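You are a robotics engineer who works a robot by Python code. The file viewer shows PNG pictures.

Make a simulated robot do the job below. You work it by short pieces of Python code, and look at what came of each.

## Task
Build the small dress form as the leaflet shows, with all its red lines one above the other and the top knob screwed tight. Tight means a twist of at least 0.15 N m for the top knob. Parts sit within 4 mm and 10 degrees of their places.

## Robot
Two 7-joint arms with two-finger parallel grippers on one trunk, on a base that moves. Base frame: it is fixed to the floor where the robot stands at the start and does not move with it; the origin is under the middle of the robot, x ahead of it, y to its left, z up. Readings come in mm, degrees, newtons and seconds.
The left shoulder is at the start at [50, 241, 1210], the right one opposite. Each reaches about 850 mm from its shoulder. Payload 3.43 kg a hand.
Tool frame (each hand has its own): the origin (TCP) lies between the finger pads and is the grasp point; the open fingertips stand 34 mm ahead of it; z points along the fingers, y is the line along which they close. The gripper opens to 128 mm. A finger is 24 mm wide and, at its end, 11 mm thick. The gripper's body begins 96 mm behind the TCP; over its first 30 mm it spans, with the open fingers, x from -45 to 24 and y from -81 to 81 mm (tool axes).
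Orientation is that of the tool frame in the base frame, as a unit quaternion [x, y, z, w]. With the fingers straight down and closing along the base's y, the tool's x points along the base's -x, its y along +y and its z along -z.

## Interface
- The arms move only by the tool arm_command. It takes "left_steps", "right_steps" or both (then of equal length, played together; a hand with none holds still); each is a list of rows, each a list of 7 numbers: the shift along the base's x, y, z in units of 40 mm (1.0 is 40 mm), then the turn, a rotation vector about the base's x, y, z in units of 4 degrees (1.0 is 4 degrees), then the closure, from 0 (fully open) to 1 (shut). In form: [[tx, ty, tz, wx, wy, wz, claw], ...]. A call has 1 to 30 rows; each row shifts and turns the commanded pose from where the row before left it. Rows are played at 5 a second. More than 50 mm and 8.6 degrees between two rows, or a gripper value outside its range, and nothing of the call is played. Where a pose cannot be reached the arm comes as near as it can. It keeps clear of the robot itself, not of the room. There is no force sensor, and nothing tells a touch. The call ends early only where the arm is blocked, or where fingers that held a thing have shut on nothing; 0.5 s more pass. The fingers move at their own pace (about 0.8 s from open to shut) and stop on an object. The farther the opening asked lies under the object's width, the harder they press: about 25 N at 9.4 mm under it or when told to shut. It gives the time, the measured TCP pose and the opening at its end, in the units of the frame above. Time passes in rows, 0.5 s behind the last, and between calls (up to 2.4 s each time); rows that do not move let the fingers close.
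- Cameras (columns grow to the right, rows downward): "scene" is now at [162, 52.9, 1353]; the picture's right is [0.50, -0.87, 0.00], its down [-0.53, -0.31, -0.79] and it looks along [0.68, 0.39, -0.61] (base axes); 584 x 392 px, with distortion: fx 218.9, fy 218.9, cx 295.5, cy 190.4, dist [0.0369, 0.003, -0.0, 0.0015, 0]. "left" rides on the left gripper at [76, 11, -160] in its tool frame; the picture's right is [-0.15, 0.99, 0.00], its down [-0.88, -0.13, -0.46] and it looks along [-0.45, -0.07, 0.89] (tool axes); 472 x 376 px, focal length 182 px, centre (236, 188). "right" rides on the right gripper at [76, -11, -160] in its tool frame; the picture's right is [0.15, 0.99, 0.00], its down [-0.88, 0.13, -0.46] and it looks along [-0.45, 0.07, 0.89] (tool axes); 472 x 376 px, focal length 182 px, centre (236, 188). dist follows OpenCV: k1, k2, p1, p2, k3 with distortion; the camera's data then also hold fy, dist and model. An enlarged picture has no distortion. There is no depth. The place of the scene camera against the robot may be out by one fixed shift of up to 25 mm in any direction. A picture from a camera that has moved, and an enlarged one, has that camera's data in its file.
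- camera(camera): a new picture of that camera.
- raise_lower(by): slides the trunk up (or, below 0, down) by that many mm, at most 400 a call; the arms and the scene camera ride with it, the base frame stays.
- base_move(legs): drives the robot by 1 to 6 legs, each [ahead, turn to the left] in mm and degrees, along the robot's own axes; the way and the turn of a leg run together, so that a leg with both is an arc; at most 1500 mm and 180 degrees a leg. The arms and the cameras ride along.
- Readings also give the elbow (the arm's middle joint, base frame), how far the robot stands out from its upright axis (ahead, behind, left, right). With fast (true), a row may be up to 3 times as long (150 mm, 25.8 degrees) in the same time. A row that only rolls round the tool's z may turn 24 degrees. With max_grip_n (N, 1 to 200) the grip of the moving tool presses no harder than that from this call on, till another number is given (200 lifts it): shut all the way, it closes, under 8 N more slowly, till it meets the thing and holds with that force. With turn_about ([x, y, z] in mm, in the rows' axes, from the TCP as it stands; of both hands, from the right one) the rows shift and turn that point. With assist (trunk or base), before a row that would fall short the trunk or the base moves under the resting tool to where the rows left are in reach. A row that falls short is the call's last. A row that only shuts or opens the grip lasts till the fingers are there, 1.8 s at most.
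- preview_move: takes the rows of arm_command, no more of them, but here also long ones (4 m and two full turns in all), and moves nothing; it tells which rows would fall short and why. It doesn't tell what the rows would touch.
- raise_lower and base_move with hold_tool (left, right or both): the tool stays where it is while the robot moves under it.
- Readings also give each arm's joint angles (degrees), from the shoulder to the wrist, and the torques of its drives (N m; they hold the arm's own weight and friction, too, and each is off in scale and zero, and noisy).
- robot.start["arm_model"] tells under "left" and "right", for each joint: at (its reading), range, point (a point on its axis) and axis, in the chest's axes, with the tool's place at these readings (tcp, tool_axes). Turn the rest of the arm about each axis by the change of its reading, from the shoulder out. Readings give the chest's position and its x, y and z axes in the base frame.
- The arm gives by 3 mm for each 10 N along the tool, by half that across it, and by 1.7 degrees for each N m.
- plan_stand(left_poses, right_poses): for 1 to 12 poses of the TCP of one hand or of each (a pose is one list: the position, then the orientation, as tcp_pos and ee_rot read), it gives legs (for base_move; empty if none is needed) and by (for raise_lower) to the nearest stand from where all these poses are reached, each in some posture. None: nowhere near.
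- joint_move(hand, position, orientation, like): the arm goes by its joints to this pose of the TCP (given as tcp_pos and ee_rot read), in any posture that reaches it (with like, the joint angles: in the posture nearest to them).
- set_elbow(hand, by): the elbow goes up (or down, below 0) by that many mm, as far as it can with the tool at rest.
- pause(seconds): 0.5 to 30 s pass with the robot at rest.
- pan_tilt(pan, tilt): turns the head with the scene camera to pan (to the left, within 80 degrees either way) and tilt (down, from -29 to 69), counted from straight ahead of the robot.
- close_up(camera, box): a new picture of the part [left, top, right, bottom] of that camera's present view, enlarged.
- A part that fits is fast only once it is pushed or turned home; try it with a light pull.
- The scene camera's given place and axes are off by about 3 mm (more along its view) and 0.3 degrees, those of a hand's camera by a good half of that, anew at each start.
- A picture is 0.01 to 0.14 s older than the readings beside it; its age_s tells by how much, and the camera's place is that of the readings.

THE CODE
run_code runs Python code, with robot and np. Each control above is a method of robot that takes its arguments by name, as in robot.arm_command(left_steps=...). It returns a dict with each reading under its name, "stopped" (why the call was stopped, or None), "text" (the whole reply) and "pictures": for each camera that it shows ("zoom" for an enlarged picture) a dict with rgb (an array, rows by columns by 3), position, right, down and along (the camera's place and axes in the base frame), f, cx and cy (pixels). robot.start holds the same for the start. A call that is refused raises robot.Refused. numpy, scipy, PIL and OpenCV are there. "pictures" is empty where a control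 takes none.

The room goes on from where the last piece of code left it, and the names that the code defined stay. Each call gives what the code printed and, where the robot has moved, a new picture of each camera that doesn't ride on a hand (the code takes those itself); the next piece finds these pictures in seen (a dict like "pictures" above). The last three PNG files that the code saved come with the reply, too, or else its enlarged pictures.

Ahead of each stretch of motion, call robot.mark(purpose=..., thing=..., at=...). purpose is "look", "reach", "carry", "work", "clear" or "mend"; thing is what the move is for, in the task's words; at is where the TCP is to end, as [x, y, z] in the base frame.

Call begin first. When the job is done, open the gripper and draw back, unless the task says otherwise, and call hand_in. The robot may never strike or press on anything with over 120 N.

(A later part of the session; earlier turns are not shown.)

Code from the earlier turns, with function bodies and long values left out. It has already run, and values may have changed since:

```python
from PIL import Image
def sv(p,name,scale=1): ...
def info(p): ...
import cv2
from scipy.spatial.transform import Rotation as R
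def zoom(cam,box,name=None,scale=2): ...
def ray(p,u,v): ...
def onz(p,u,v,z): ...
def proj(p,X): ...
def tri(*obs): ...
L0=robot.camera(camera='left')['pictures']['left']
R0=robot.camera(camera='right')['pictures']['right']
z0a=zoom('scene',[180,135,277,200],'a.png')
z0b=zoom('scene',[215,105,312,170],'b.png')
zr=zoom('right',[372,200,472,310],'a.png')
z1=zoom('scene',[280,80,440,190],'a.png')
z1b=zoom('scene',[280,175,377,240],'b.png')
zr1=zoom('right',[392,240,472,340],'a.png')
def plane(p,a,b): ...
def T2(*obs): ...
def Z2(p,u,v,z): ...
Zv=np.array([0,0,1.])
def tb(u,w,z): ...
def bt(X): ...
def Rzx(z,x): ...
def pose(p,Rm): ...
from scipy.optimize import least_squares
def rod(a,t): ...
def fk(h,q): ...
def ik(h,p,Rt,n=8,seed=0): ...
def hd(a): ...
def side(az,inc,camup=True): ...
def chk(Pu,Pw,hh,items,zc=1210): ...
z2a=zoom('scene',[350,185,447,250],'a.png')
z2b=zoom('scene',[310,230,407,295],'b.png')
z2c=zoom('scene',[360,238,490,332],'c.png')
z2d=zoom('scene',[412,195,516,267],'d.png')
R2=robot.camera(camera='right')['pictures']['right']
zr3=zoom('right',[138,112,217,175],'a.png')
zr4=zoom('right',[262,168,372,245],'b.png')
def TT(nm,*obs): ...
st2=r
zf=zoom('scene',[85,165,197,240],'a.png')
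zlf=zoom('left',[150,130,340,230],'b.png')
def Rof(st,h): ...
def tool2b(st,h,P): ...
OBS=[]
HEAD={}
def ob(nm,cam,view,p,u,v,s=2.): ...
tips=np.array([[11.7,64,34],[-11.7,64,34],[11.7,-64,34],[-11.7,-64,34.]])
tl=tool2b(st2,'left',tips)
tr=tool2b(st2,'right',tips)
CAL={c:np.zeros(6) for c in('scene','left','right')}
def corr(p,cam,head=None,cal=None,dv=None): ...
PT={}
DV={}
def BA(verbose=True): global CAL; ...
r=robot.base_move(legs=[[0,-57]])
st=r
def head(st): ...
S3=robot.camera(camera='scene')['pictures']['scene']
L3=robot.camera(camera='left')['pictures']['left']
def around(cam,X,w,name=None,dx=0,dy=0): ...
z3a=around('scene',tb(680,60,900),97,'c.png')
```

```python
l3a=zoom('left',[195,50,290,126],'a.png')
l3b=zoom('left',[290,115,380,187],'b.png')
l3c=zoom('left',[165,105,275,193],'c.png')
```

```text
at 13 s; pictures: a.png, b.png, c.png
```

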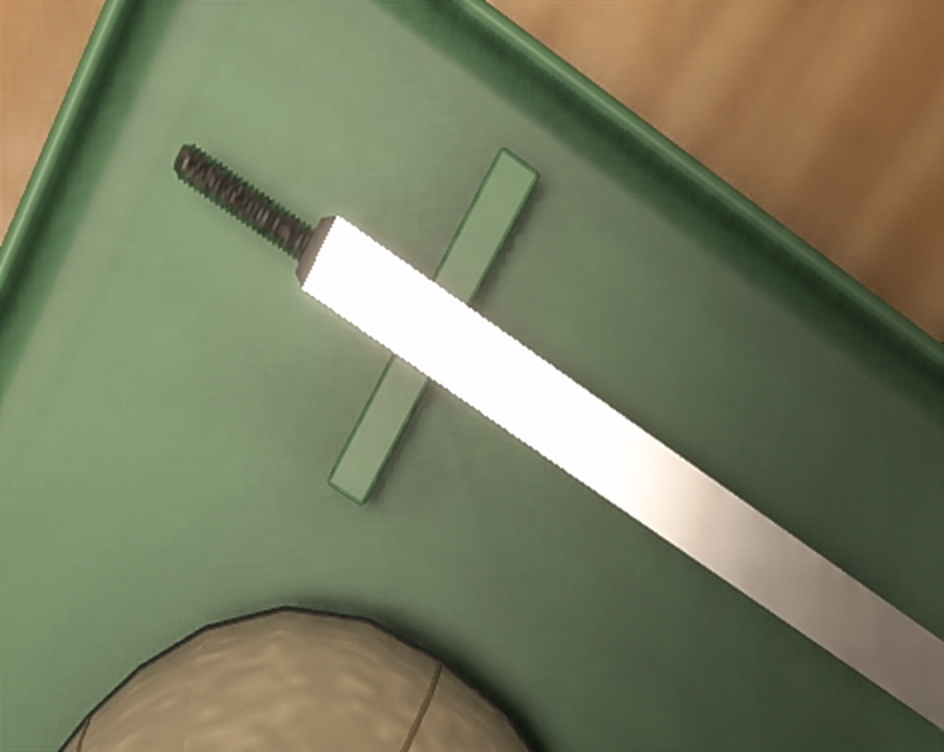

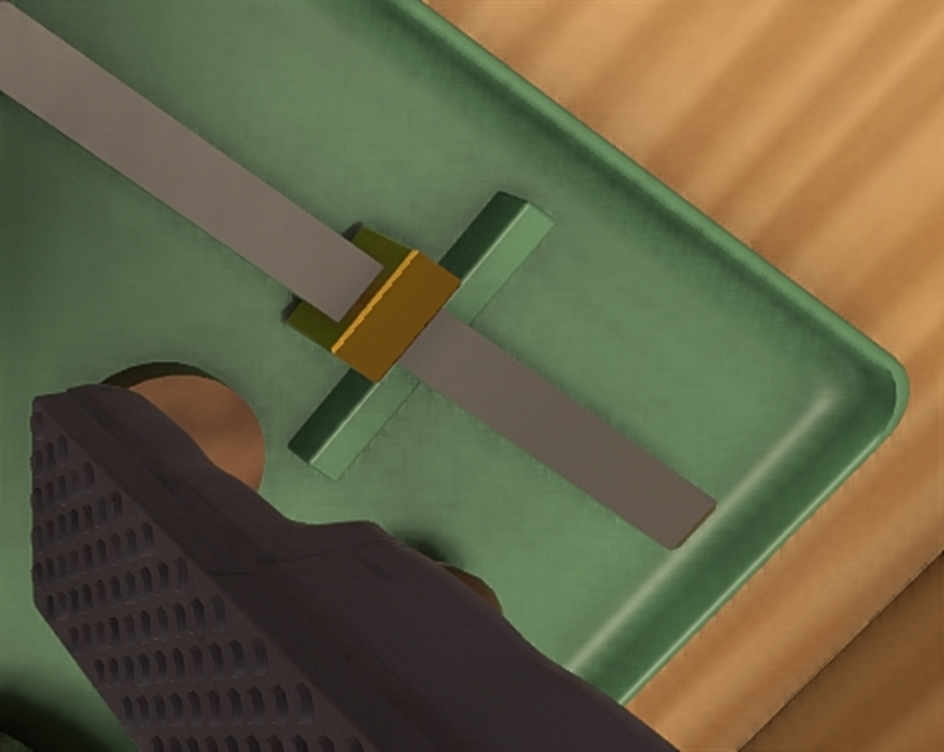

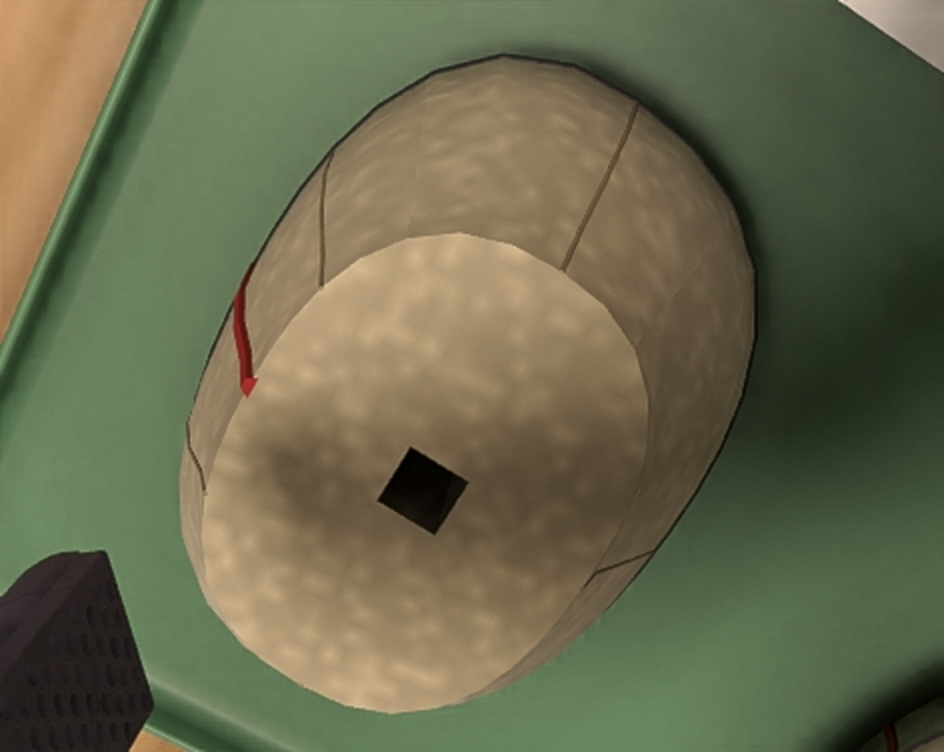

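```python
z3b=zoom('scene',[85,222,249,332],'a.png')
z3c=zoom('scene',[125,165,237,240],'b.png')
z3d=zoom('scene',[225,90,449,240],'c.png')
```

```text
at 13 s; pictures: a.png, b.png, c.png
```

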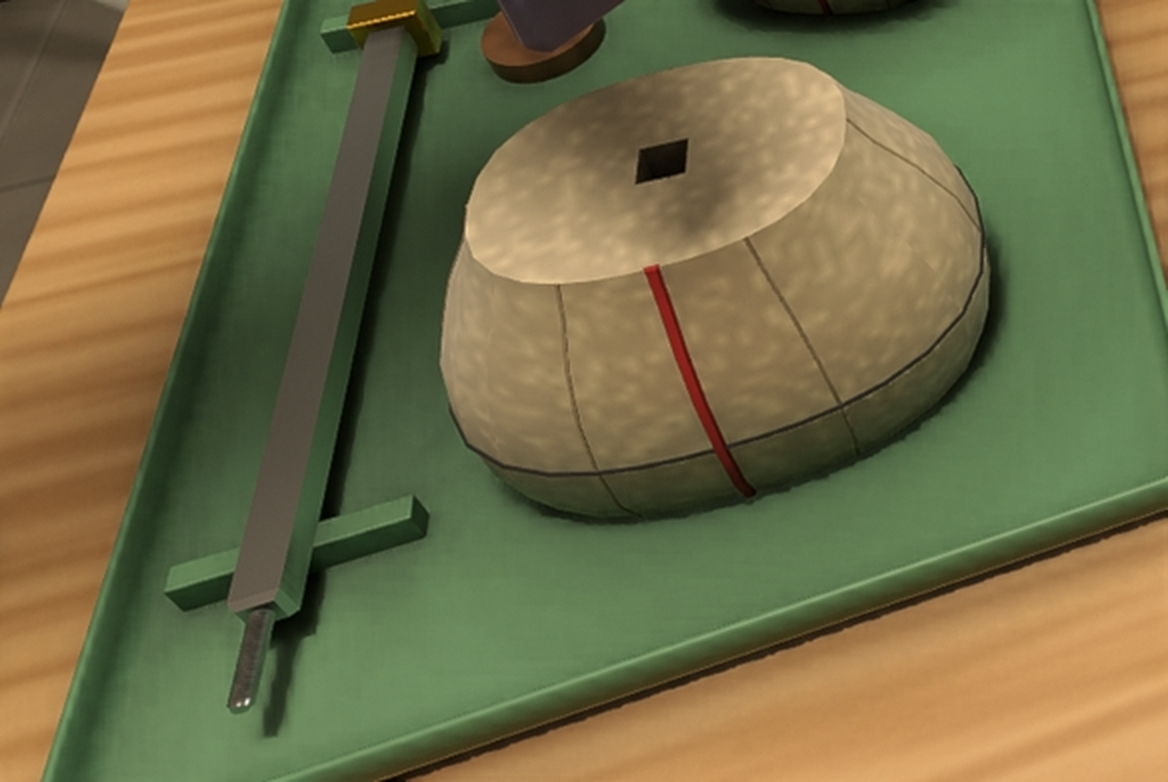

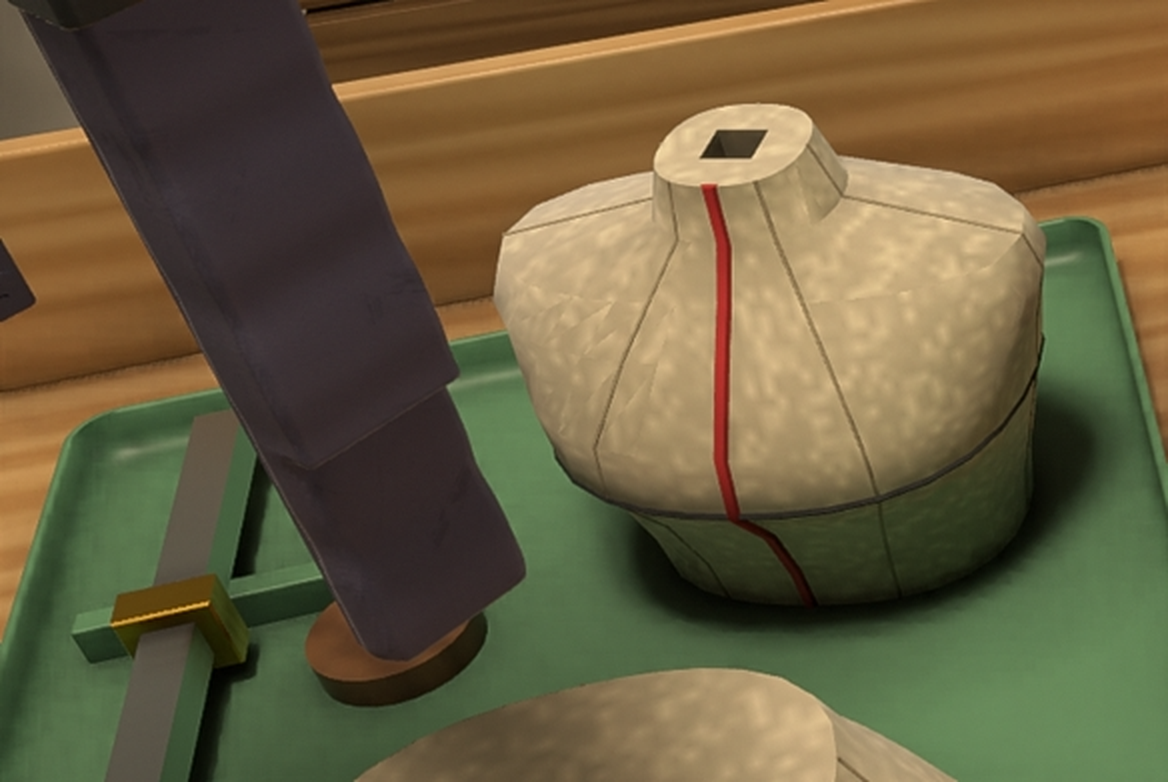

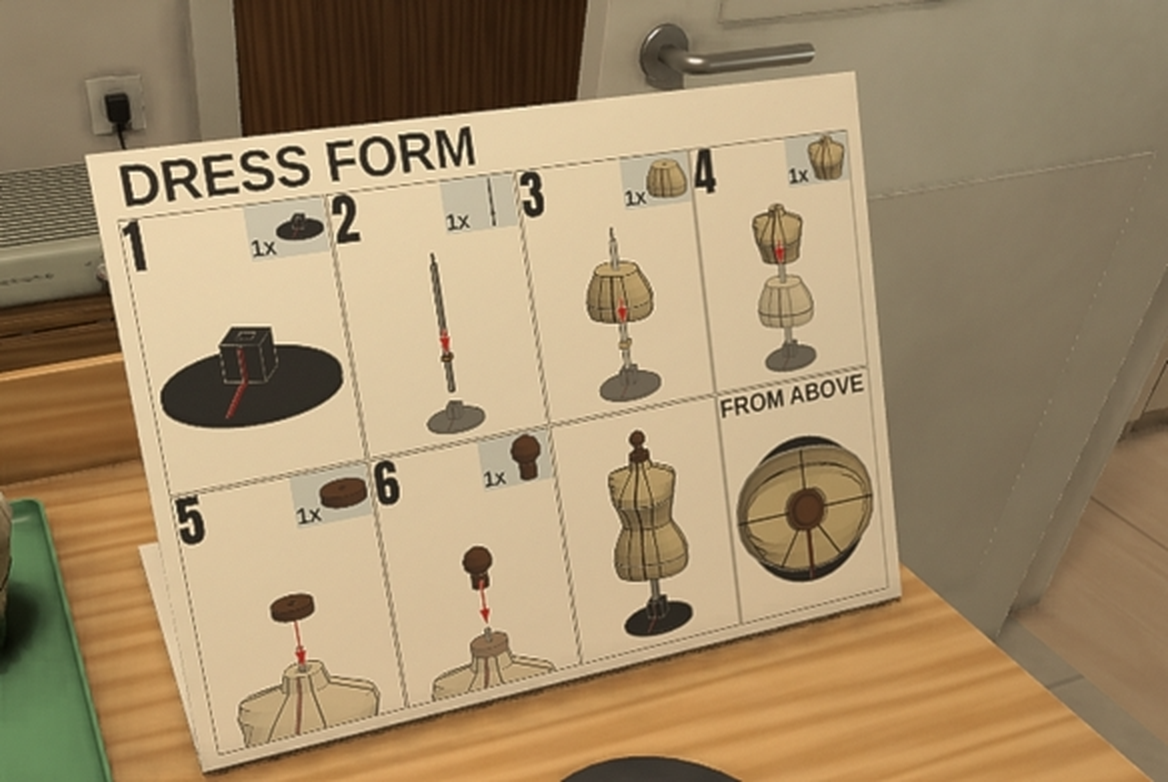

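```python
for nm,uv in [('foot FL',(631,410)),('foot FR',(732,319)),('foot FLb',(605,505)),('foot red end',(886,665)),('foot hFL',(620,348)),('foot hFR',(659,314)),('foot hBL',(566,308)),('foot hBR',(606,274)),('foot BL',(496,304))]: ob(nm,'scene','S3',z3a,*uv)
ob('foot hBL','scene','S0',z1b,583,254);ob('foot hBR','scene','S0',z1b,632,252);ob('foot BL','scene','S0',z1b,537,233)
for nm,uv in [('stud',(240,706)),('pole TL',(228,604)),('pole TR',(277,592)),('hips hole',(662,161)),('hips red top',(652,267)),('hips red ring',(721,450)),('hips red bot',(749,495))]: ob(nm,'scene','S3',z3b,*uv)
for nm,uv in [('bust hole',(734,144)),('bust red top',(709,185)),('bust red ring',(732,516)),('bust red bot',(811,604)),('pole EL',(194,416))]: ob(nm,'scene','S3',z3c,*uv)
for nm,p,uv in [('stud',l3a,(184,160)),('pole TL',l3a,(337,216)),('pole TR',l3a,(302,288)),('pole EL',l3b,(716,501)),('pole ER',l3b,(671,548)),('hips hole',l3c,(423,491)),('hips red top',l3c,(249,386))]: ob(nm,'left','L3',p,*uv,(4 if nm=='stud' else 2))
for nm,a,b,c in [('hh BL',(586,195),(640,148),(469,483)),('hh BR',(648,229),(689,138),(435,535)),('hh FR',(633,266),(685,174),(377,500)),('hh FL',(570,232),(635,184),(411,447))]:
    ob(nm,'scene','S2',z2c,*a);ob(nm,'scene','S3',z3b,*b);ob(nm,'left','L3',l3c,*c)
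ob('collar L','left','L3',l3b,415,252,3);ob('collar L','scene','S2',z2a,369,316,3);ob('collar L','scene','S3',z3c,112,624,3)
ob('collar R','left','L3',l3b,332,351,3);ob('collar R','scene','S2',z2a,463,355,3);ob('collar R','scene','S3',z3c,210,602,3)
for nm,a,b in [('leaf TL',(157,65),(86,154)),('leaf TR',(1106,148),(855,71)),('leaf BL',(63,672),(203,770))]:
    ob(nm,'scene','S0',z1,*a);ob(nm,'scene','S3',z3d,*b)
BA()
c=corr(l3c,'left',dv=DV['L3'])
print('ring',[bt(Z2(c,u,v,909.5)) for u,v in[(638,103),(655,550),(250,268)]],'top',[bt(Z2(c,u,v,975)) for u,v in[(563,270),(581,589),(250,386)]])
```

```text
cost 40.4 {'scene': [0.01, 0.21, 1.17, 0.21, 0.25, -0.23], 'left': [0.77, -1.65, 1.64, 0.15, 0.02, 0.08], 'right': [-3.22, 0.55, -1.86, 0.12, -0.03, -0.04], 'shift': [5.22, 2.43, -19.56]}
worst [('pole TR', 'S3', np.float64(1.9)), ('[ 319.73770173  888.50113271 1067.16897344]', 'S2', np.float64(1.5)), ('stud', 'R0', np.float64(1.4)), ('bust red ring', 'S3', np.float64(1.0))]
ball [1006.8  492.8  909.3]
bust hole [ 963.3  377.4 1006.9]
bust red bot [926.5 389.6 883.7]
bust red ring [909.2 396.8 933.7]
bust red top [ 946.9  383.4 1006.8]
cap [949.4 491.5 890.8]
collar L [951.2 548.6 909.4]
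collar R [951.2 526.9 909.4]
foot BL [691.6  81.6 924. ]
foot FL [662.4  70.9 924.3]
foot FLb [662.6  70.4 894.6]
foot FR [673.7  41.5 923.7]
foot hBL [686.5  69.4 923.9]
foot hBR [690.7  58.  924.1]
foot hFL [674.6  65.3 924.6]
foot hFR [679.2  53.7 924.1]
foot red end [619.4  37.3 888.2]
hh BL [788.3 423.8 975.6]
hh BR [787.8 410.9 975. ]
hh FL [775.6 424.5 975.7]
hh FR [774.9 411.6 975.4]
hips hole [781.5 417.8 975.6]
hips red bot [732.1 419.3 881.5]
hips red ring [729.6 419.4 910.6]
hips red top [744.6 419.1 975.9]
leaf BL [820.8 247.6 880.3]
leaf TL [ 964.9  243.7 1143.8]
leaf TR [ 954.9 -175.3 1143.6]
pole EL [1038.7  544.2  904.6]
pole ER [1039.4  532.7  903.9]
pole TL [733.3 542.9 904. ]
pole TR [733.2 531.1 904. ]
stud [706.9 536.9 898. ]
ring [array([784.5, 493. , 909.5]), array([840.8, 410. , 909.5]), array([729.5, 419.8, 909.5])] top [array([783.4, 467.2, 975. ]), array([817.8, 415.9, 975. ]), array([744.6, 418.9, 975. ])]
at 13 s; pictures: none, as the robot has not moved
```

```python
from scipy.spatial.transform import Slerp
from scipy.ndimage import gaussian_filter1d
CMD={h:[np.array(st[h+'_tcp_pos']),Rof(st,h),0.] for h in('left','right')}
def plan(h,wps,v=40,w=7.5,n=None,start=None,smooth=0.5,ease=1.5):
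    """wps: (pos,Rot,claw) ; None keeps the value before. returns rows, end"""
    cur=list(start or CMD[h]);P=[cur[0]];Q=[cur[1]];C=[cur[2]]
    for p,q,c in wps: P.append(P[-1] if p is None else np.array(p,float));Q.append(Q[-1] if q is None else q);C.append(C[-1] if c is None else c)
    s=[0]
    for i in range(1,len(P)): s.append(s[-1]+max(np.linalg.norm(P[i]-P[i-1])/v,np.degrees((Q[i]*Q[i-1].inv()).magnitude())/w,1e-3))
    s=np.array(s);L=s[-1];sl=Slerp(s,R.concatenate(Q))
    if n is None: n=int(np.ceil(L+(ease if L>1 else 0)))
    t=np.linspace(0,n,2001);vel=np.clip(np.minimum(t,n-t)/max(ease,1e-6),0,1);d=np.cumsum(vel);d=d/d[-1]*L
    si=np.interp(np.arange(1,n+1),t,d);si[-1]=L
    g=np.linspace(0,L,801);PP=np.stack([np.interp(g,s,np.array(P)[:,k]) for k in range(3)],1)
    if smooth and len(P)>2:
        E=np.vstack([2*PP[0]-PP[:0:-1],PP,2*PP[-1]-PP[-2::-1]]);PP=gaussian_filter1d(E,smooth/L*800,axis=0)[800:1601]
    rows=[];pp,qq=P[0],Q[0]
    for x in si:
        p=np.array([np.interp(x,g,PP[:,k]) for k in range(3)]) if x<L else P[-1];q=sl(min(x,L))
        rows.append([float(a) for a in np.r_[(p-pp)/40,np.degrees((q*qq.inv()).as_rotvec())/4,np.clip(np.interp(x,s,C),0,1)]]);pp,qq=p,q
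    return rows,[P[-1],Q[-1],C[-1]]
def show(h):
    e=np.array(st[h+'_tcp_pos'])-CMD[h][0];er=np.degrees((Rof(st,h)*CMD[h][1].inv()).as_rotvec())
    print(h,'t',st['time_s'],'tcp',bt(st[h+'_tcp_pos']),'err',bt(e),bt(er),'open',st[h+'_opening'],'q',st[h+'_joint angles'],'tq',st[h+'_joint torques'],'elbow',bt(st[h+'_elbow']),'chest z',st['chest position'][2],'STOP' if st['stopped'] else '',st['stopped'] or '')
def run(left=None,right=None,**kw):
    global st
    a={}
    if left: a['left_steps']=left[0]
    if right: a['right_steps']=right[0]
    st=robot.arm_command(**a,**kw)
    for h,pl in(('left',left),('right',right)):
        if pl: CMD[h]=list(pl[1]);show(h)
    if st['stopped']: print(st['text'])
def pv(left=None,right=None):
    a={}
    if left: a['left_steps']=left
    if right: a['right_steps']=right
    x=robot.preview_move(**a);print(len(left or right),'rows:',x['text']);return x
Rp=side(0.27,65);zp=Rp.as_matrix()[:,2]
Gp=tb(889,537.7,898)-26*zp
pl=plan('left',[(Gp-45*zp,Rp,0.68)],w=8.2)
x=pv(pl[0]);print({k:v for k,v in x.items() if k!='text'})
# the whole way on to the socket, in long rows
FOOT=np.mean([PT[k] for k in('foot hBL','foot hBR','foot hFL','foot hFR')],0);FA=21.0;print(bt(FOOT))
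Ri=side(FA-90,25,False);zi=Ri.as_matrix()[:,2]
Ii=FOOT+Zv*(151.5+10)-26*zi
a=plan('left',[(Gp-45*zp,Rp,.68)],n=6,ease=0);b=plan('left',[(Gp,None,None)],n=1,start=a[1]);c=plan('left',[(Gp+160*Zv,None,None)],n=2,start=b[1],ease=0)
d=plan('left',[(Ii+30*Zv,Ri,None)],n=14,start=c[1],ease=0);e=plan('left',[(Ii-42*Zv,Ri,None)],n=2,start=d[1],ease=0)
pv(a[0]+b[0]+c[0]+d[0]+e[0]);print(np.degrees((Ri*Rp.inv()).magnitude()))
```

```text
18 rows: every row is in reach
{'stopped': None, 'every row is in reach': '', 'pictures': {}}
[682.7  61.6 924.2]
25 rows: every row is in reach
132.60827672422482
at 13 s; pictures: scene
```

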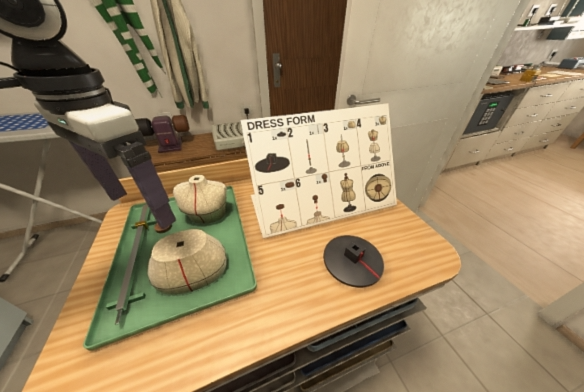

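```python
robot.mark(purpose='reach',thing='pole',at=Gp.round(1).tolist())
run(left=pl)
L4=robot.camera(camera='left')['pictures']['left']
from PIL import ImageDraw
def overlay(p,cam,pts,name,lines=(),scale=2,dv=None):
    im=Image.fromarray(np.asarray(p['rgb']).astype(np.uint8));im=im.resize((im.width*scale,im.height*scale),Image.LANCZOS);d=ImageDraw.Draw(im);c=corr(p,cam,head(st),dv=dv)
    for X in pts:
        u,v=(proj(c,X)[0]+.25)*scale;d.line([u-6,v,u+6,v],fill=(0,255,255));d.line([u,v-6,u,v+6],fill=(0,255,255))
    for Ls in lines:
        q=(proj(c,np.array(Ls))+.25)*scale;d.line([tuple(a) for a in q],fill=(255,255,0))
    im.save(name)
overlay(L4,'left',[PT[k] for k in('pole EL','pole ER','collar L','collar R','cap','ball','bust hole','hips hole')],'a.png',[[PT['pole TL'],PT['pole EL']],[PT['pole TR'],PT['pole ER']]])
```

```text
left t 17.6 tcp [857.7 539.4 961. ] err [-1.3  1.8 -1.3] [-0.   0.1 -0.1] open 39.9 q [33.8, 127.8, -65.7, 136.8, 63.3, -45.0, -93.1] tq [0.0, 9.02, 4.05, -0.85, -0.26, -0.16, -0.13] elbow [ 638.2  744.8 1362.8] chest z 1210.8
at 18 s; pictures: scene, a.png
```

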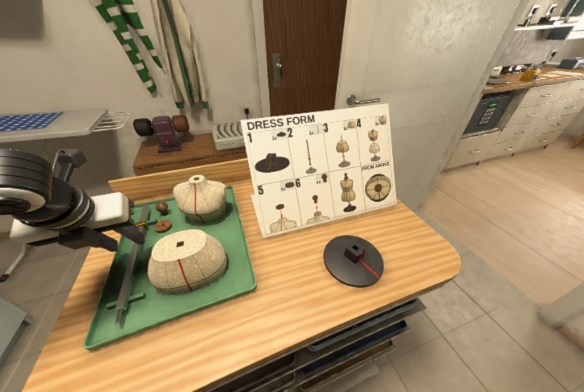

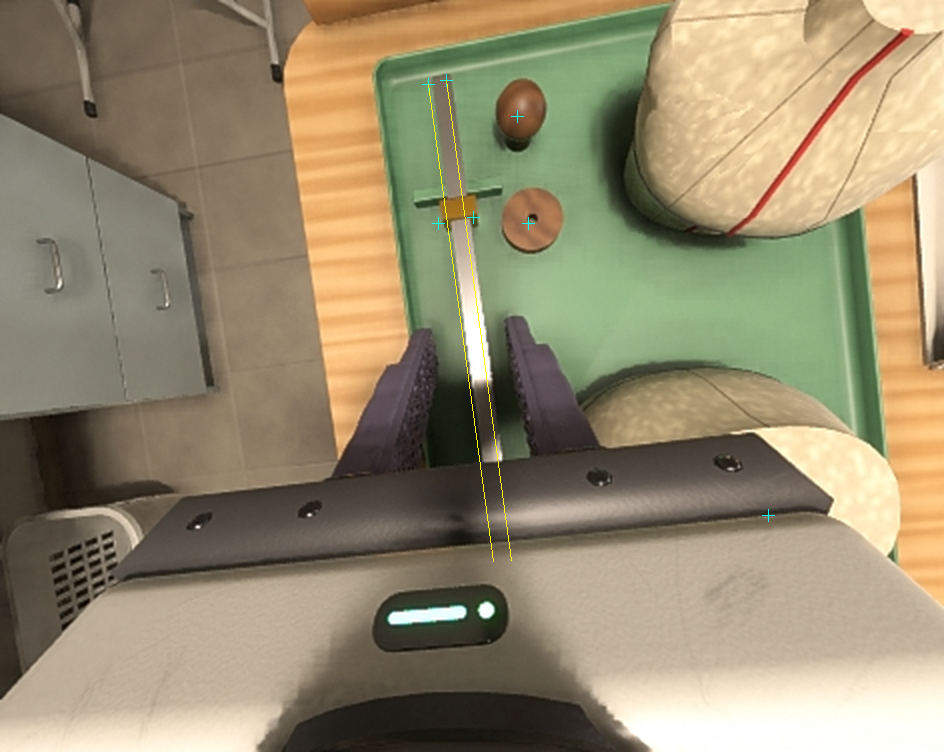

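```python
st4=st;HEAD['S4']=head(st)
l4a=zoom('left',[185,28,315,132],'a.png')
z4a=zoom('scene',[110,190,207,255],'b.png')
l4b=zoom('left',[300,0,472,137],'c.png')
```

```text
at 18 s; pictures: a.png, b.png, c.png
```

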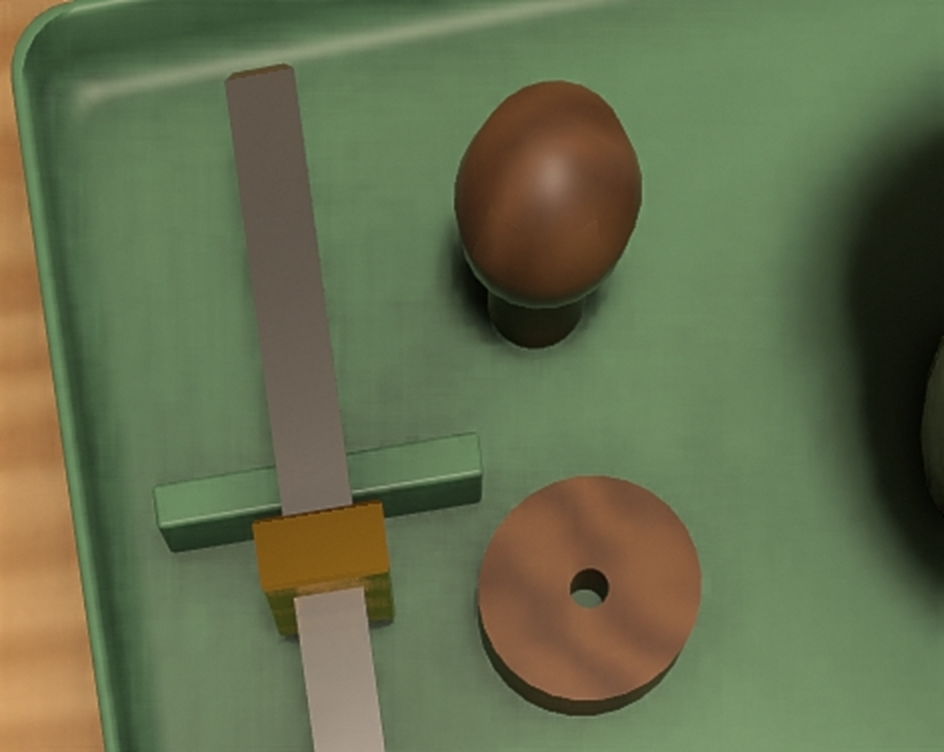

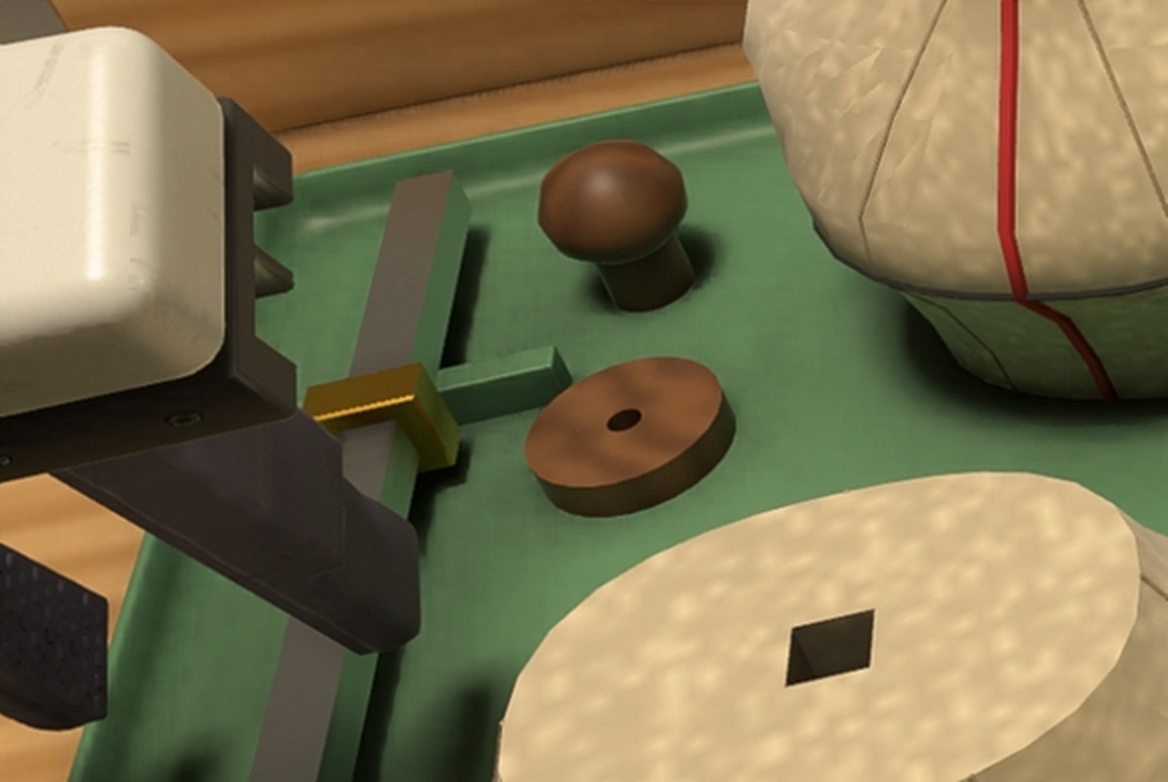

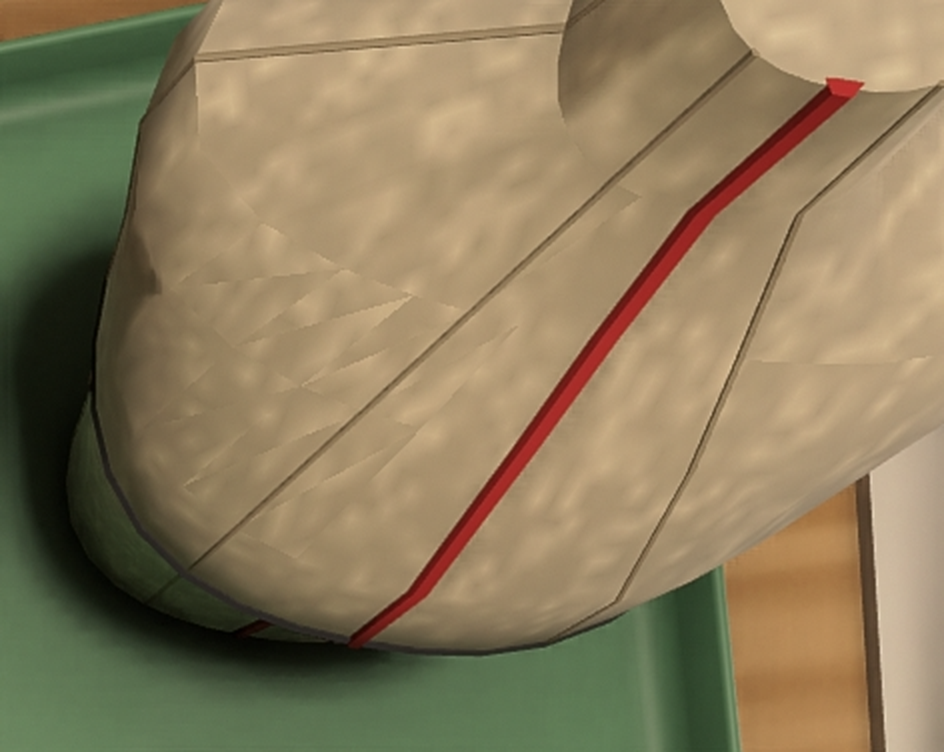

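```python
for nm,a,b in [('pole EL',(226,80),(397,183)),('pole ER',(293,70),(453,171)),('ball',(548,197),(613,202)),('cap',(589,588),(624,419)),('collar L',(264,589),(305,419)),('collar R',(390,570),(414,396))]:
    ob(nm,'left','L4',l4a,*a,3 if nm[0] in 'bc' and nm!='cap' else 2);ob(nm,'scene','S4',z4a,*b,3 if nm[0] in 'bc' and nm!='cap' else 2)
ob('bust red top','left','L4',l4b,845,85,4);ob('bust red ring','left','L4',l4b,360,642,4);ob('bust red ring','scene','S4',z4a,1020,296,3)
for nm,uv in [('hh BL',(791,627)),('hh BR',(875,608)),('hh FR',(871,667)),('hh FL',(785,687))]: ob(nm,'scene','S4',z4a,*uv)
tl=tool2b(st,'left',np.array([[11.7,-20,34],[-11.7,-20,34]]));print(proj(corr(z4a,'scene',head(st)),tl)*2)
BA()
print({k:np.round(v,2).tolist() for k,v in DV.items()})
print(info(S3)['position'],info(z4a)['position'],info(S3)['along'],info(z4a)['along'])
def b2tool(st,h,X): return Rof(st,h).inv().apply(np.array(X)-np.array(st[h+'_tcp_pos']))
print(b2tool(st,'left',L4['position']),b2tool(st2,'left',zlf['position']),b2tool(robot.start,'left',L0['position']))
print(b2tool(st2,'right',R2['position']),b2tool(robot.start,'right',R0['position']))
```

```text
[[ 94.44894689 590.16702292]
 [ 92.66345834 709.15569207]]
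cost 57.1 {'scene': [0.01, 0.22, 1.13, 0.22, 0.3, -0.19], 'left': [0.82, -1.79, 1.91, 0.04, -0.04, 0.08], 'right': [-3.0, 0.64, -2.38, 0.14, -0.12, 0.01], 'shift': [4.91, 1.95, -19.11]}
worst [('pole TR', 'S3', np.float64(1.9)), ('[ 319.73770173  888.50113271 1067.16897344]', 'S2', np.float64(1.5)), ('[ 565.855804    256.10136293 1120.        ]', None, np.float64(1.4)), ('stud', 'R0', np.float64(1.4))]
ball [1008.3  491.6  908.6]
bust hole [ 964.1  376.  1006.9]
bust red bot [927.2 388.2 883.5]
bust red ring [910.4 395.4 933.4]
bust red top [ 948.4  382.1 1006.3]
cap [950.5 490.2 890.4]
collar L [952.  547.1 909.2]
collar R [951.7 525.6 909.5]
foot BL [691.3  80.3 924.3]
foot FL [662.   69.6 924.6]
foot FLb [662.2  69.1 894.9]
foot FR [673.2  40.1 924. ]
foot hBL [686.1  68.  924.2]
foot hBR [690.3  56.6 924.4]
foot hFL [674.2  64.  924.9]
foot hFR [678.8  52.4 924.4]
foot red end [618.9  36.1 888.5]
hh BL [788.7 422.8 975.6]
hh BR [788.2 409.7 975.2]
hh FL [775.9 423.3 975.4]
hh FR [775.4 410.3 975.2]
hips hole [781.9 416.7 975.5]
hips red bot [732.4 418.1 881.4]
hips red ring [730.  418.2 910.5]
hips red top [744.9 418.  975.9]
leaf BL [820.9 246.1 880.3]
leaf TL [ 965.4  242.2 1144. ]
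leaf TR [ 953.9 -176.8 1144.3]
pole EL [1039.7  542.8  904.4]
pole ER [1039.9  531.2  903.9]
pole TL [733.8 541.8 903.8]
pole TR [733.7 530.  903.8]
stud [707.4 535.9 897.7]
{'R0': [-0.16, 0.14, 0.08, 0.06, 0.02, 0.08], 'R1': [-0.01, -0.05, -0.03, -0.01, 0.01, -0.03], 'R2': [-0.22, -0.52, 0.26, -0.08, 0.03, -0.08], 'S0': [-0.1, -0.31, -0.04, -0.08, -0.03, -0.02], 'S2': [0.44, -0.52, 0.32, -0.08, -0.06, -0.08], 'L3': [0.01, 0.05, 0.23, 0.01, -0.01, -0.05], 'S3': [0.56, 0.55, -0.44, 0.06, -0.04, 0.05], 'L4': [-0.64, 0.57, -0.24, 0.08, 0.09, 0.04], 'S4': [-0.09, 0.29, 0.14, 0.09, -0.03, 0.04]}
[349.6, 390.4, 1353.2] [349.5, 390.1, 1353.2] [0.7824, -0.104, -0.6141] [0.7824, -0.1042, -0.614]
[  76.62449859   13.14648639 -159.67512678] [  73.99276443   10.99635481 -159.55400651] [  74.67927164   10.82072836 -160.42835854]
[  76.02007872  -10.59752948 -158.2       ] [  74.87325023  -13.44977325 -157.        ]
at 18 s; pictures: none, as the robot has not moved
```

```python
LOG=[]
def log():
    e={'st':st,'cmd':{h:list(CMD[h]) for h in CMD}}
    for h in('left','right'):
        p=robot.camera(camera=h)['pictures'][h];e[h]=p
    LOG.append(e);return e
e=log();print(info(e['right']),st['right_tcp_pos'])
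Gp=tb(889.5,536.4,897.9)-26*zp
Rp=side(0.22,65)
pl=plan('left',[(Gp+tb(1.0,-1.5,1.0),Rp,0.68)],v=25)
run(left=pl);e=log();print(info(e['right']),st['right_tcp_pos'])
print(b2tool(st,'left',e['left']['position']))
l5=zoom('left',[180,140,300,236],'a.png')
```

```text
{'position': [214.6, 107.9, 1312.0], 'right': [0.4862, 0.8738, -0.0004], 'down': [0.7783, -0.4329, 0.4549], 'along': [0.3973, -0.2215, -0.8905], 'f': 182.2, 'cx': 236.0, 'cy': 188.0, 'age_s': 0.034} [280.1, 68.9, 1153.7]
left t 18.8 tcp [879.7 535.6 921.8] err [ 0.2  0.8 -0.7] [-0.1  0.1 -0.1] open 39.9 q [33.1, 119.3, -69.3, 130.8, 56.1, -45.2, -90.0] tq [0.81, 9.61, 3.73, -0.56, -0.39, -0.16, -0.12] elbow [ 672.9  743.  1326.4] chest z 1210.4  
{'position': [214.4, 107.8, 1312.0], 'right': [0.4864, 0.8737, -0.0001], 'down': [0.778, -0.4331, 0.4551], 'along': [0.3976, -0.2215, -0.8904], 'f': 182.2, 'cx': 236.0, 'cy': 188.0, 'age_s': 0.048} [280.0, 68.9, 1153.8]
[  74.87474375   11.22069837 -160.35410402]
at 19 s; pictures: scene, a.png
```

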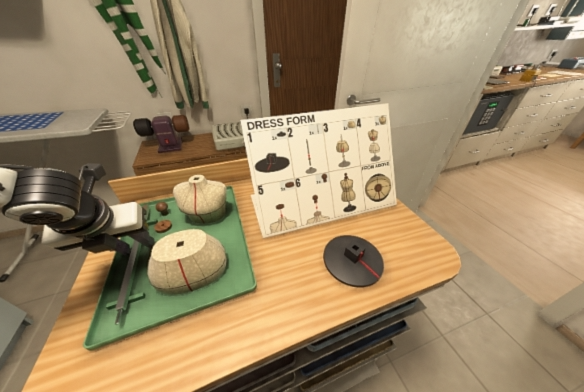

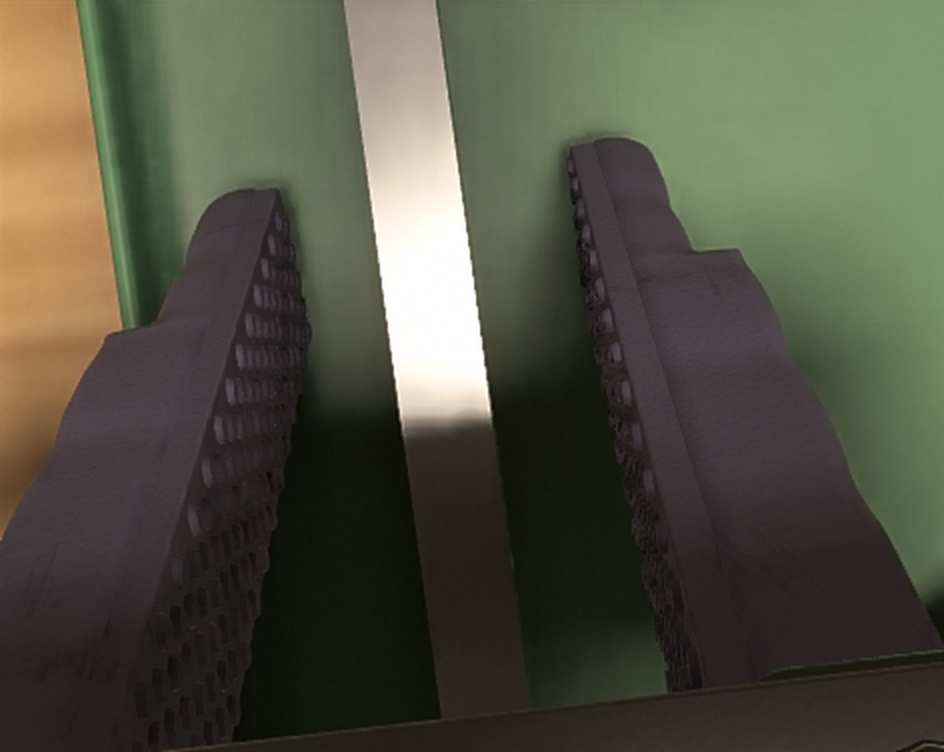

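```python
def grip(h,c,**kw):
    run(**{h:([[0,0,0,0,0,0,c]],[CMD[h][0],CMD[h][1],c])},**kw)
grip('left',1.0)
def poses(h,rows,start=None):
    p,q,_=start or CMD[h];out=[]
    for r_ in rows:
        for k in range(3):
            p=p+np.array(r_[:3])*40/3;q=R.from_rotvec(np.radians(np.array(r_[3:6])*4/3))*q;out.append((p,q,r_[6]))
    return out
from scipy.spatial import cKDTree
def ell(c,az,a,b,z): 
    t=np.linspace(0,2*np.pi,40);return np.vstack([np.array([c[0],c[1],z])+s*(np.outer(np.cos(t)*b,hd(az))+np.outer(np.sin(t)*a,hd(az+90))) for s in(1,.7,.35)])
OB={}
OB['hips']=np.vstack([ell(PT['hips hole'],-2,np.interp(z,[881,910,940,976],[70,75,68,49]),np.interp(z,[881,910,940,976],[54,59,52,37]),z) for z in np.linspace(881,976,12)])
OB['bust']=np.vstack([ell(PT['bust hole'],-19,np.interp(z,[883,933,975,991,1007],[49,62,68,21,18]),np.interp(z,[883,933,975,991,1007],[38,57,36,21,18]),z) for z in np.linspace(883,1007,16)])
A_,B_,C_=PT['leaf BL'],PT['leaf TL'],PT['leaf TR']
OB['leaf']=np.array([A_+(B_-A_)*a+(C_-B_)*b for a in np.linspace(0,1,30) for b in np.linspace(0,1,40)])
OB['foot']=np.vstack([ell(FOOT,0,20,20,z) for z in(900,912,924)]+[ell(FOOT,0,70,70,890)])
OB['knob']=np.vstack([ell(PT['ball'],0,15,15,z) for z in(900,910,922)])
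def handpts(c):
    o=(1-c)*64
    f=[[x,s*(o+y),z] for x in(-12,12) for s in(-1,1) for y in(0,11) for z in(34,10,-20,-60)]
    b=[[x,y,z] for x in(-45,24) for y in np.linspace(-81,81,7) for z in(-96,-126,-150)]
    cam=[[x,y,z] for x in(55,102) for y in(-25,11,45) for z in(-145,-195)]
    wr=[[52*np.cos(t),52*np.sin(t),z] for t in np.arange(0,6.28,.78) for z in(-170,-236,-280)]
    return np.array(f),np.array(b+cam+wr)
def clear(h,rows,held=None,skip=(),start=None):
    res={}
    for k,O in OB.items():
        if k in skip: continue
        T=cKDTree(O);m=[1e9]*3
        for p,q,c in poses(h,rows,start):
            f,b=handpts(c)
            for i,X in enumerate((f,b,held)):
                if X is not None: m[i]=min(m[i],T.query(p+q.apply(X))[0].min())
        res[k]=[round(a) for a in m if a<1e8]
    res['minz']=[round(min((p+q.apply(X))[:,2].min() for p,q,c in poses(h,rows,start))) for X in(*handpts(0),held) if X is not None]
    print(res)
Hpole=b2tool(st,'left',np.array([tb(u,536.4,898) for u in np.linspace(706,1041,30)]))
FOOT=np.mean([PT[k] for k in('foot hBL','foot hBR','foot hFL','foot hFR')],0)
Ii=FOOT+Zv*(151.5+15)-26*zi
pl=plan('left',[(CMD['left'][0]+tb(-5,0,70),None,None),(tb(830,490,1090),Slerp([0,1],R.concatenate([Rp,Ri]))(0.15),None),(Ii+25*Zv,Ri,None),(Ii,None,None)],v=42,w=8)
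pv(pl[0]);clear('left',pl[0],Hpole)
```

```text
left t 19.7 tcp [879.8 535.8 921.7] err [ 0.3  1.  -0.8] [-0.   0.1 -0.1] open 11.1 q [33.1, 119.3, -69.3, 130.8, 56.1, -45.2, -89.9] tq [1.55, 9.77, 3.93, -0.2, -0.49, -0.03, -0.1] elbow [ 672.9  743.  1326.4] chest z 1210.4  
21 rows: every row is in reach
{'hips': [68, 20, 44], 'bust': [101, 104, 46], 'leaf': [140, 179, 69], 'foot': [153, 221, 18], 'knob': [94, 168, 29], 'minz': [891, 995, 903]}
at 20 s; pictures: scene
```

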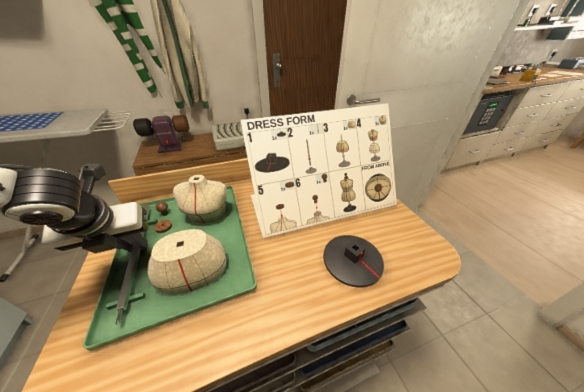

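```python
l5a=zoom('left',[175,0,275,80])
robot.mark(purpose='carry',thing='pole',at=(Ii-45*Zv).round(1).tolist())
run(left=pl);e=log();sv(e['left'],'a.png',2)
l6=around('left',FOOT+10*Zv,90,'b.png')
z6=around('scene',FOOT+20*Zv,97,'c.png')
print(b2tool(st,'left',e['left']['position']))
```

```text
left t 24.4 tcp [ 671.8   82.8 1101.4] err [-2.1  0.5 -0.6] [-0.1 -0.1  0. ] open 11.1 q [-54.8, 138.7, 51.3, 140.1, 22.0, -61.4, 109.6] tq [10.12, 2.05, 5.29, -1.35, -1.06, -0.63, -0.1] elbow [ 780.8  478.1 1339.5] chest z 1208.8  
[  75.70256502   11.05073312 -160.77544261]
at 24 s; pictures: scene, a.png, b.png, c.png
```

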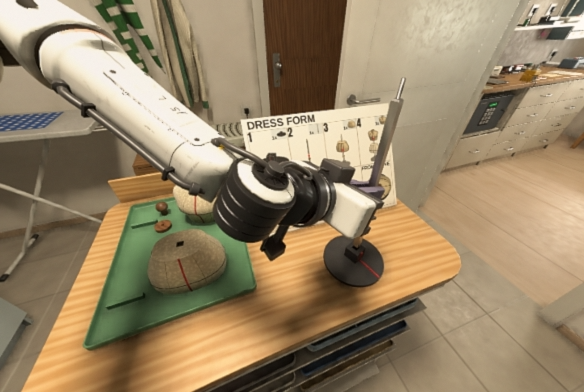

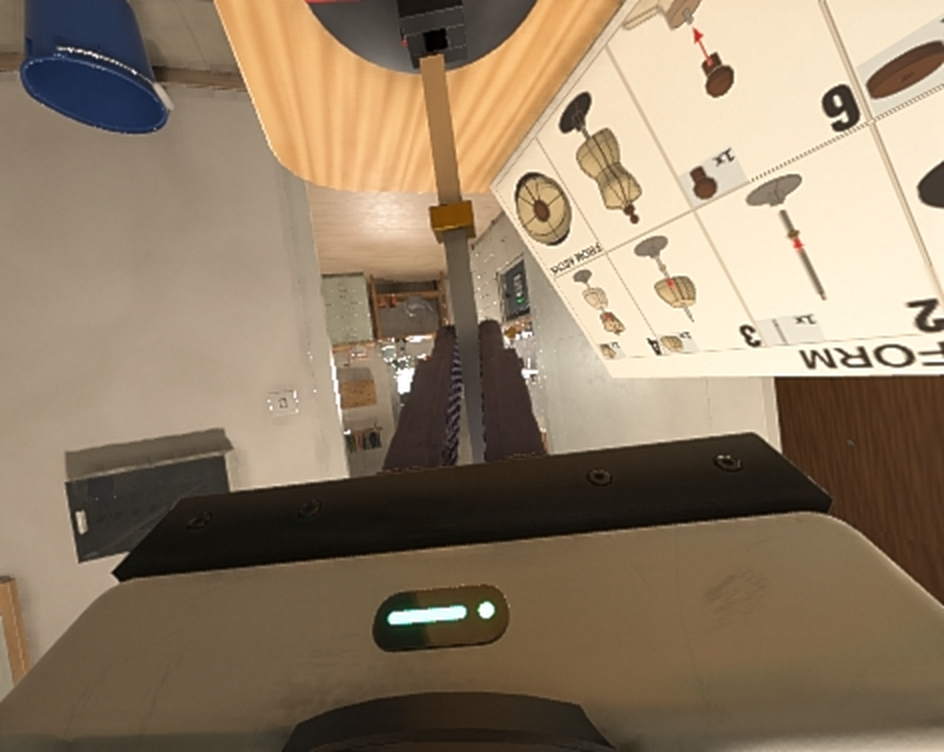

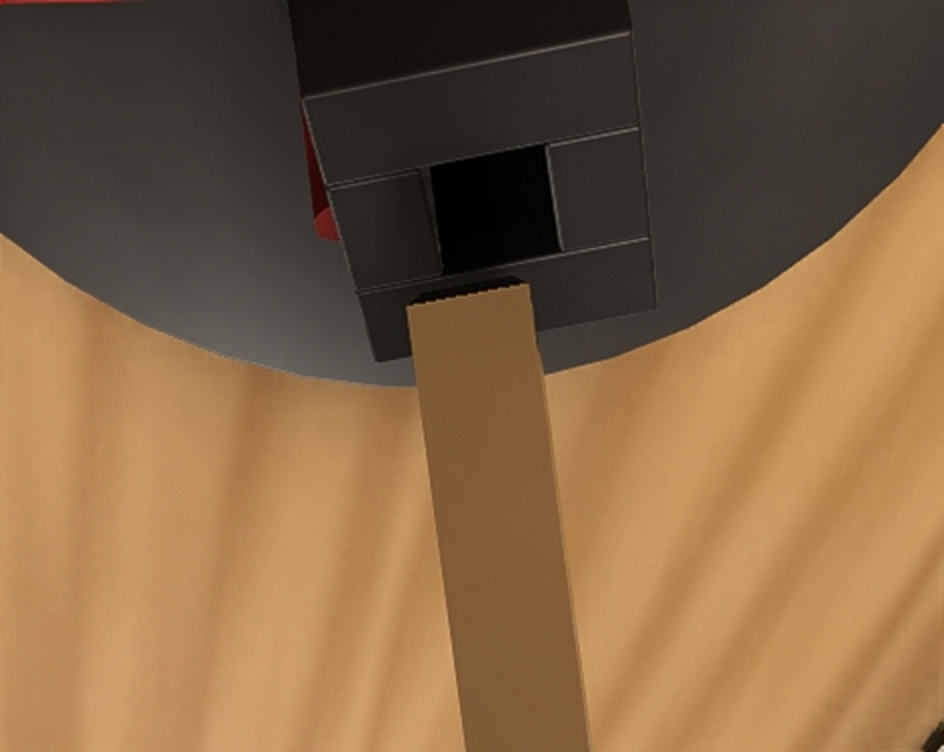

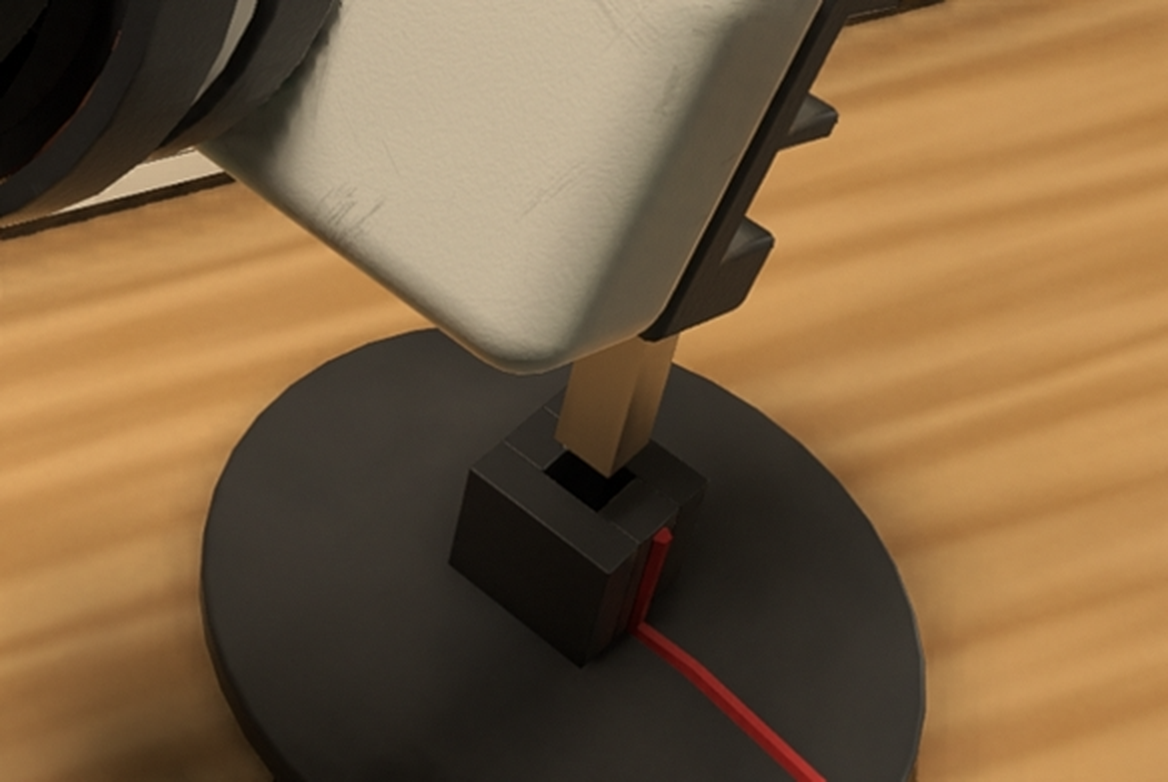

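```python
HEAD['S6']=head(st);st6=st
for nm,a,b in [('foot FL',(302,99),(608,573)),('foot BL',(632,33),(472,468)),('foot hFL',(420,170),(597,512)),('foot hBL',(547,144),(542,471)),('foot hFR',(443,275),(636,477)),('foot FR',(376,363),(708,482)),('p6 FL',(407,306),(611,476)),('p6 BL',(530,283),(556,437))]:
    ob(nm,'left','L6',l6,*a);ob(nm,'scene','S6',z6,*b)
ob('foot hBR','left','L6',l6,563,251)
# fingertip points came from noisy TCP readings: weigh them less
OBS[:]=[o if isinstance(o[0],str) else o[:6]+(max(o[6],5.),) for o in OBS]
BA()
print({k:np.round(v,2).tolist() for k,v in DV.items()})
def tofull(z,cam,u,v):
    return ((u/2-.25-z['cx'])/z['f']*182.2+236,(v/2-.25-z['cy'])/z['f']*182.2+188)
sv(l5a,'a.png',2)
for uv in[(407,306),(530,283)]:
    a=tofull(l6,'left',*uv);print('same point in the picture before the lift',((a[0]-236)/182.2*l5a['f']+l5a['cx']+.25)*2,((a[1]-188)/182.2*l5a['f']+l5a['cy']+.25)*2)
top=tool2b(st,'left',Hpole[0]);z6b=around('scene',top-20*Zv,97);overlay(z6b,'scene',[top],'b.png')
```

```text
cost 53.9 {'scene': [0.01, 0.21, 1.09, 0.26, 0.24, -0.21], 'left': [-0.58, -0.47, 0.8, 0.09, 0.01, 0.06], 'right': [-2.61, 0.32, -4.28, 0.08, -0.13, -0.01], 'shift': [4.69, 2.0, -18.35]}
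worst [('pole TR', 'S3', np.float64(1.9)), ('bust red ring', 'S2', np.float64(1.3)), ('bust red ring', 'R1', np.float64(1.3)), ('stud', 'R0', np.float64(1.2))]
ball [1007.4  491.9  910.4]
bust hole [ 963.4  376.4 1008.5]
bust red bot [926.6 388.5 885.3]
bust red ring [909.7 395.8 935.1]
bust red top [ 947.7  382.5 1007.9]
cap [949.7 490.4 892.2]
collar L [951.1 547.3 911. ]
collar R [950.8 525.8 911.2]
foot BL [691.7  80.5 925.2]
foot FL [661.9  70.  925.9]
foot FLb [662.2  69.5 896.2]
foot FR [673.1  40.5 925.7]
foot hBL [686.4  68.4 925.3]
foot hBR [690.8  56.9 925.4]
foot hFL [674.2  64.3 925.9]
foot hFR [678.6  52.8 925.8]
foot red end [618.9  36.4 889.9]
hh BL [787.9 422.9 977.4]
hh BR [787.5 409.9 977. ]
hh FL [775.2 423.5 977.2]
hh FR [774.7 410.5 976.9]
hips hole [781.1 416.8 977.4]
hips red bot [732.  418.3 883.1]
hips red ring [729.5 418.4 912.1]
hips red top [744.3 418.1 977.6]
leaf BL [820.7 246.5 881.9]
leaf TL [ 965.   242.7 1145.4]
leaf TR [ 954.1 -176.3 1145.6]
p6 BL [681.6  71.5 941.9]
p6 FL [670.2  67.1 941.9]
pole EL [1038.7  543.1  906.2]
pole ER [1038.9  531.5  905.7]
pole TL [733.1 541.7 905.7]
pole TR [733.  529.9 905.7]
stud [706.7 535.8 899.7]
{'R0': [-0.14, 0.12, 0.08, 0.06, 0.02, 0.07], 'R1': [0.0, -0.06, -0.04, -0.02, 0.01, -0.03], 'R2': [-0.0, -0.3, 0.1, -0.06, -0.01, -0.05], 'S0': [-0.02, -0.43, 0.04, -0.09, -0.05, -0.04], 'S2': [0.53, -0.62, 0.17, -0.13, -0.09, -0.09], 'L3': [-0.09, 0.49, 0.05, 0.09, -0.0, -0.03], 'S3': [0.44, 0.47, -0.29, 0.05, -0.04, 0.03], 'L4': [-0.4, 0.04, -0.14, 0.01, 0.06, 0.0], 'S4': [-0.06, 0.24, 0.13, 0.08, -0.03, 0.02], 'L6': [-0.33, -0.3, 0.02, -0.02, 0.04, -0.05], 'S6': [0.14, 0.4, -0.07, 0.09, -0.03, 0.07]}
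same point in the picture before the lift 329.0444140830268 275.49713084603286
same point in the picture before the lift 439.73795060430905 254.79833946400436
at 24 s; pictures: a.png, b.png
```

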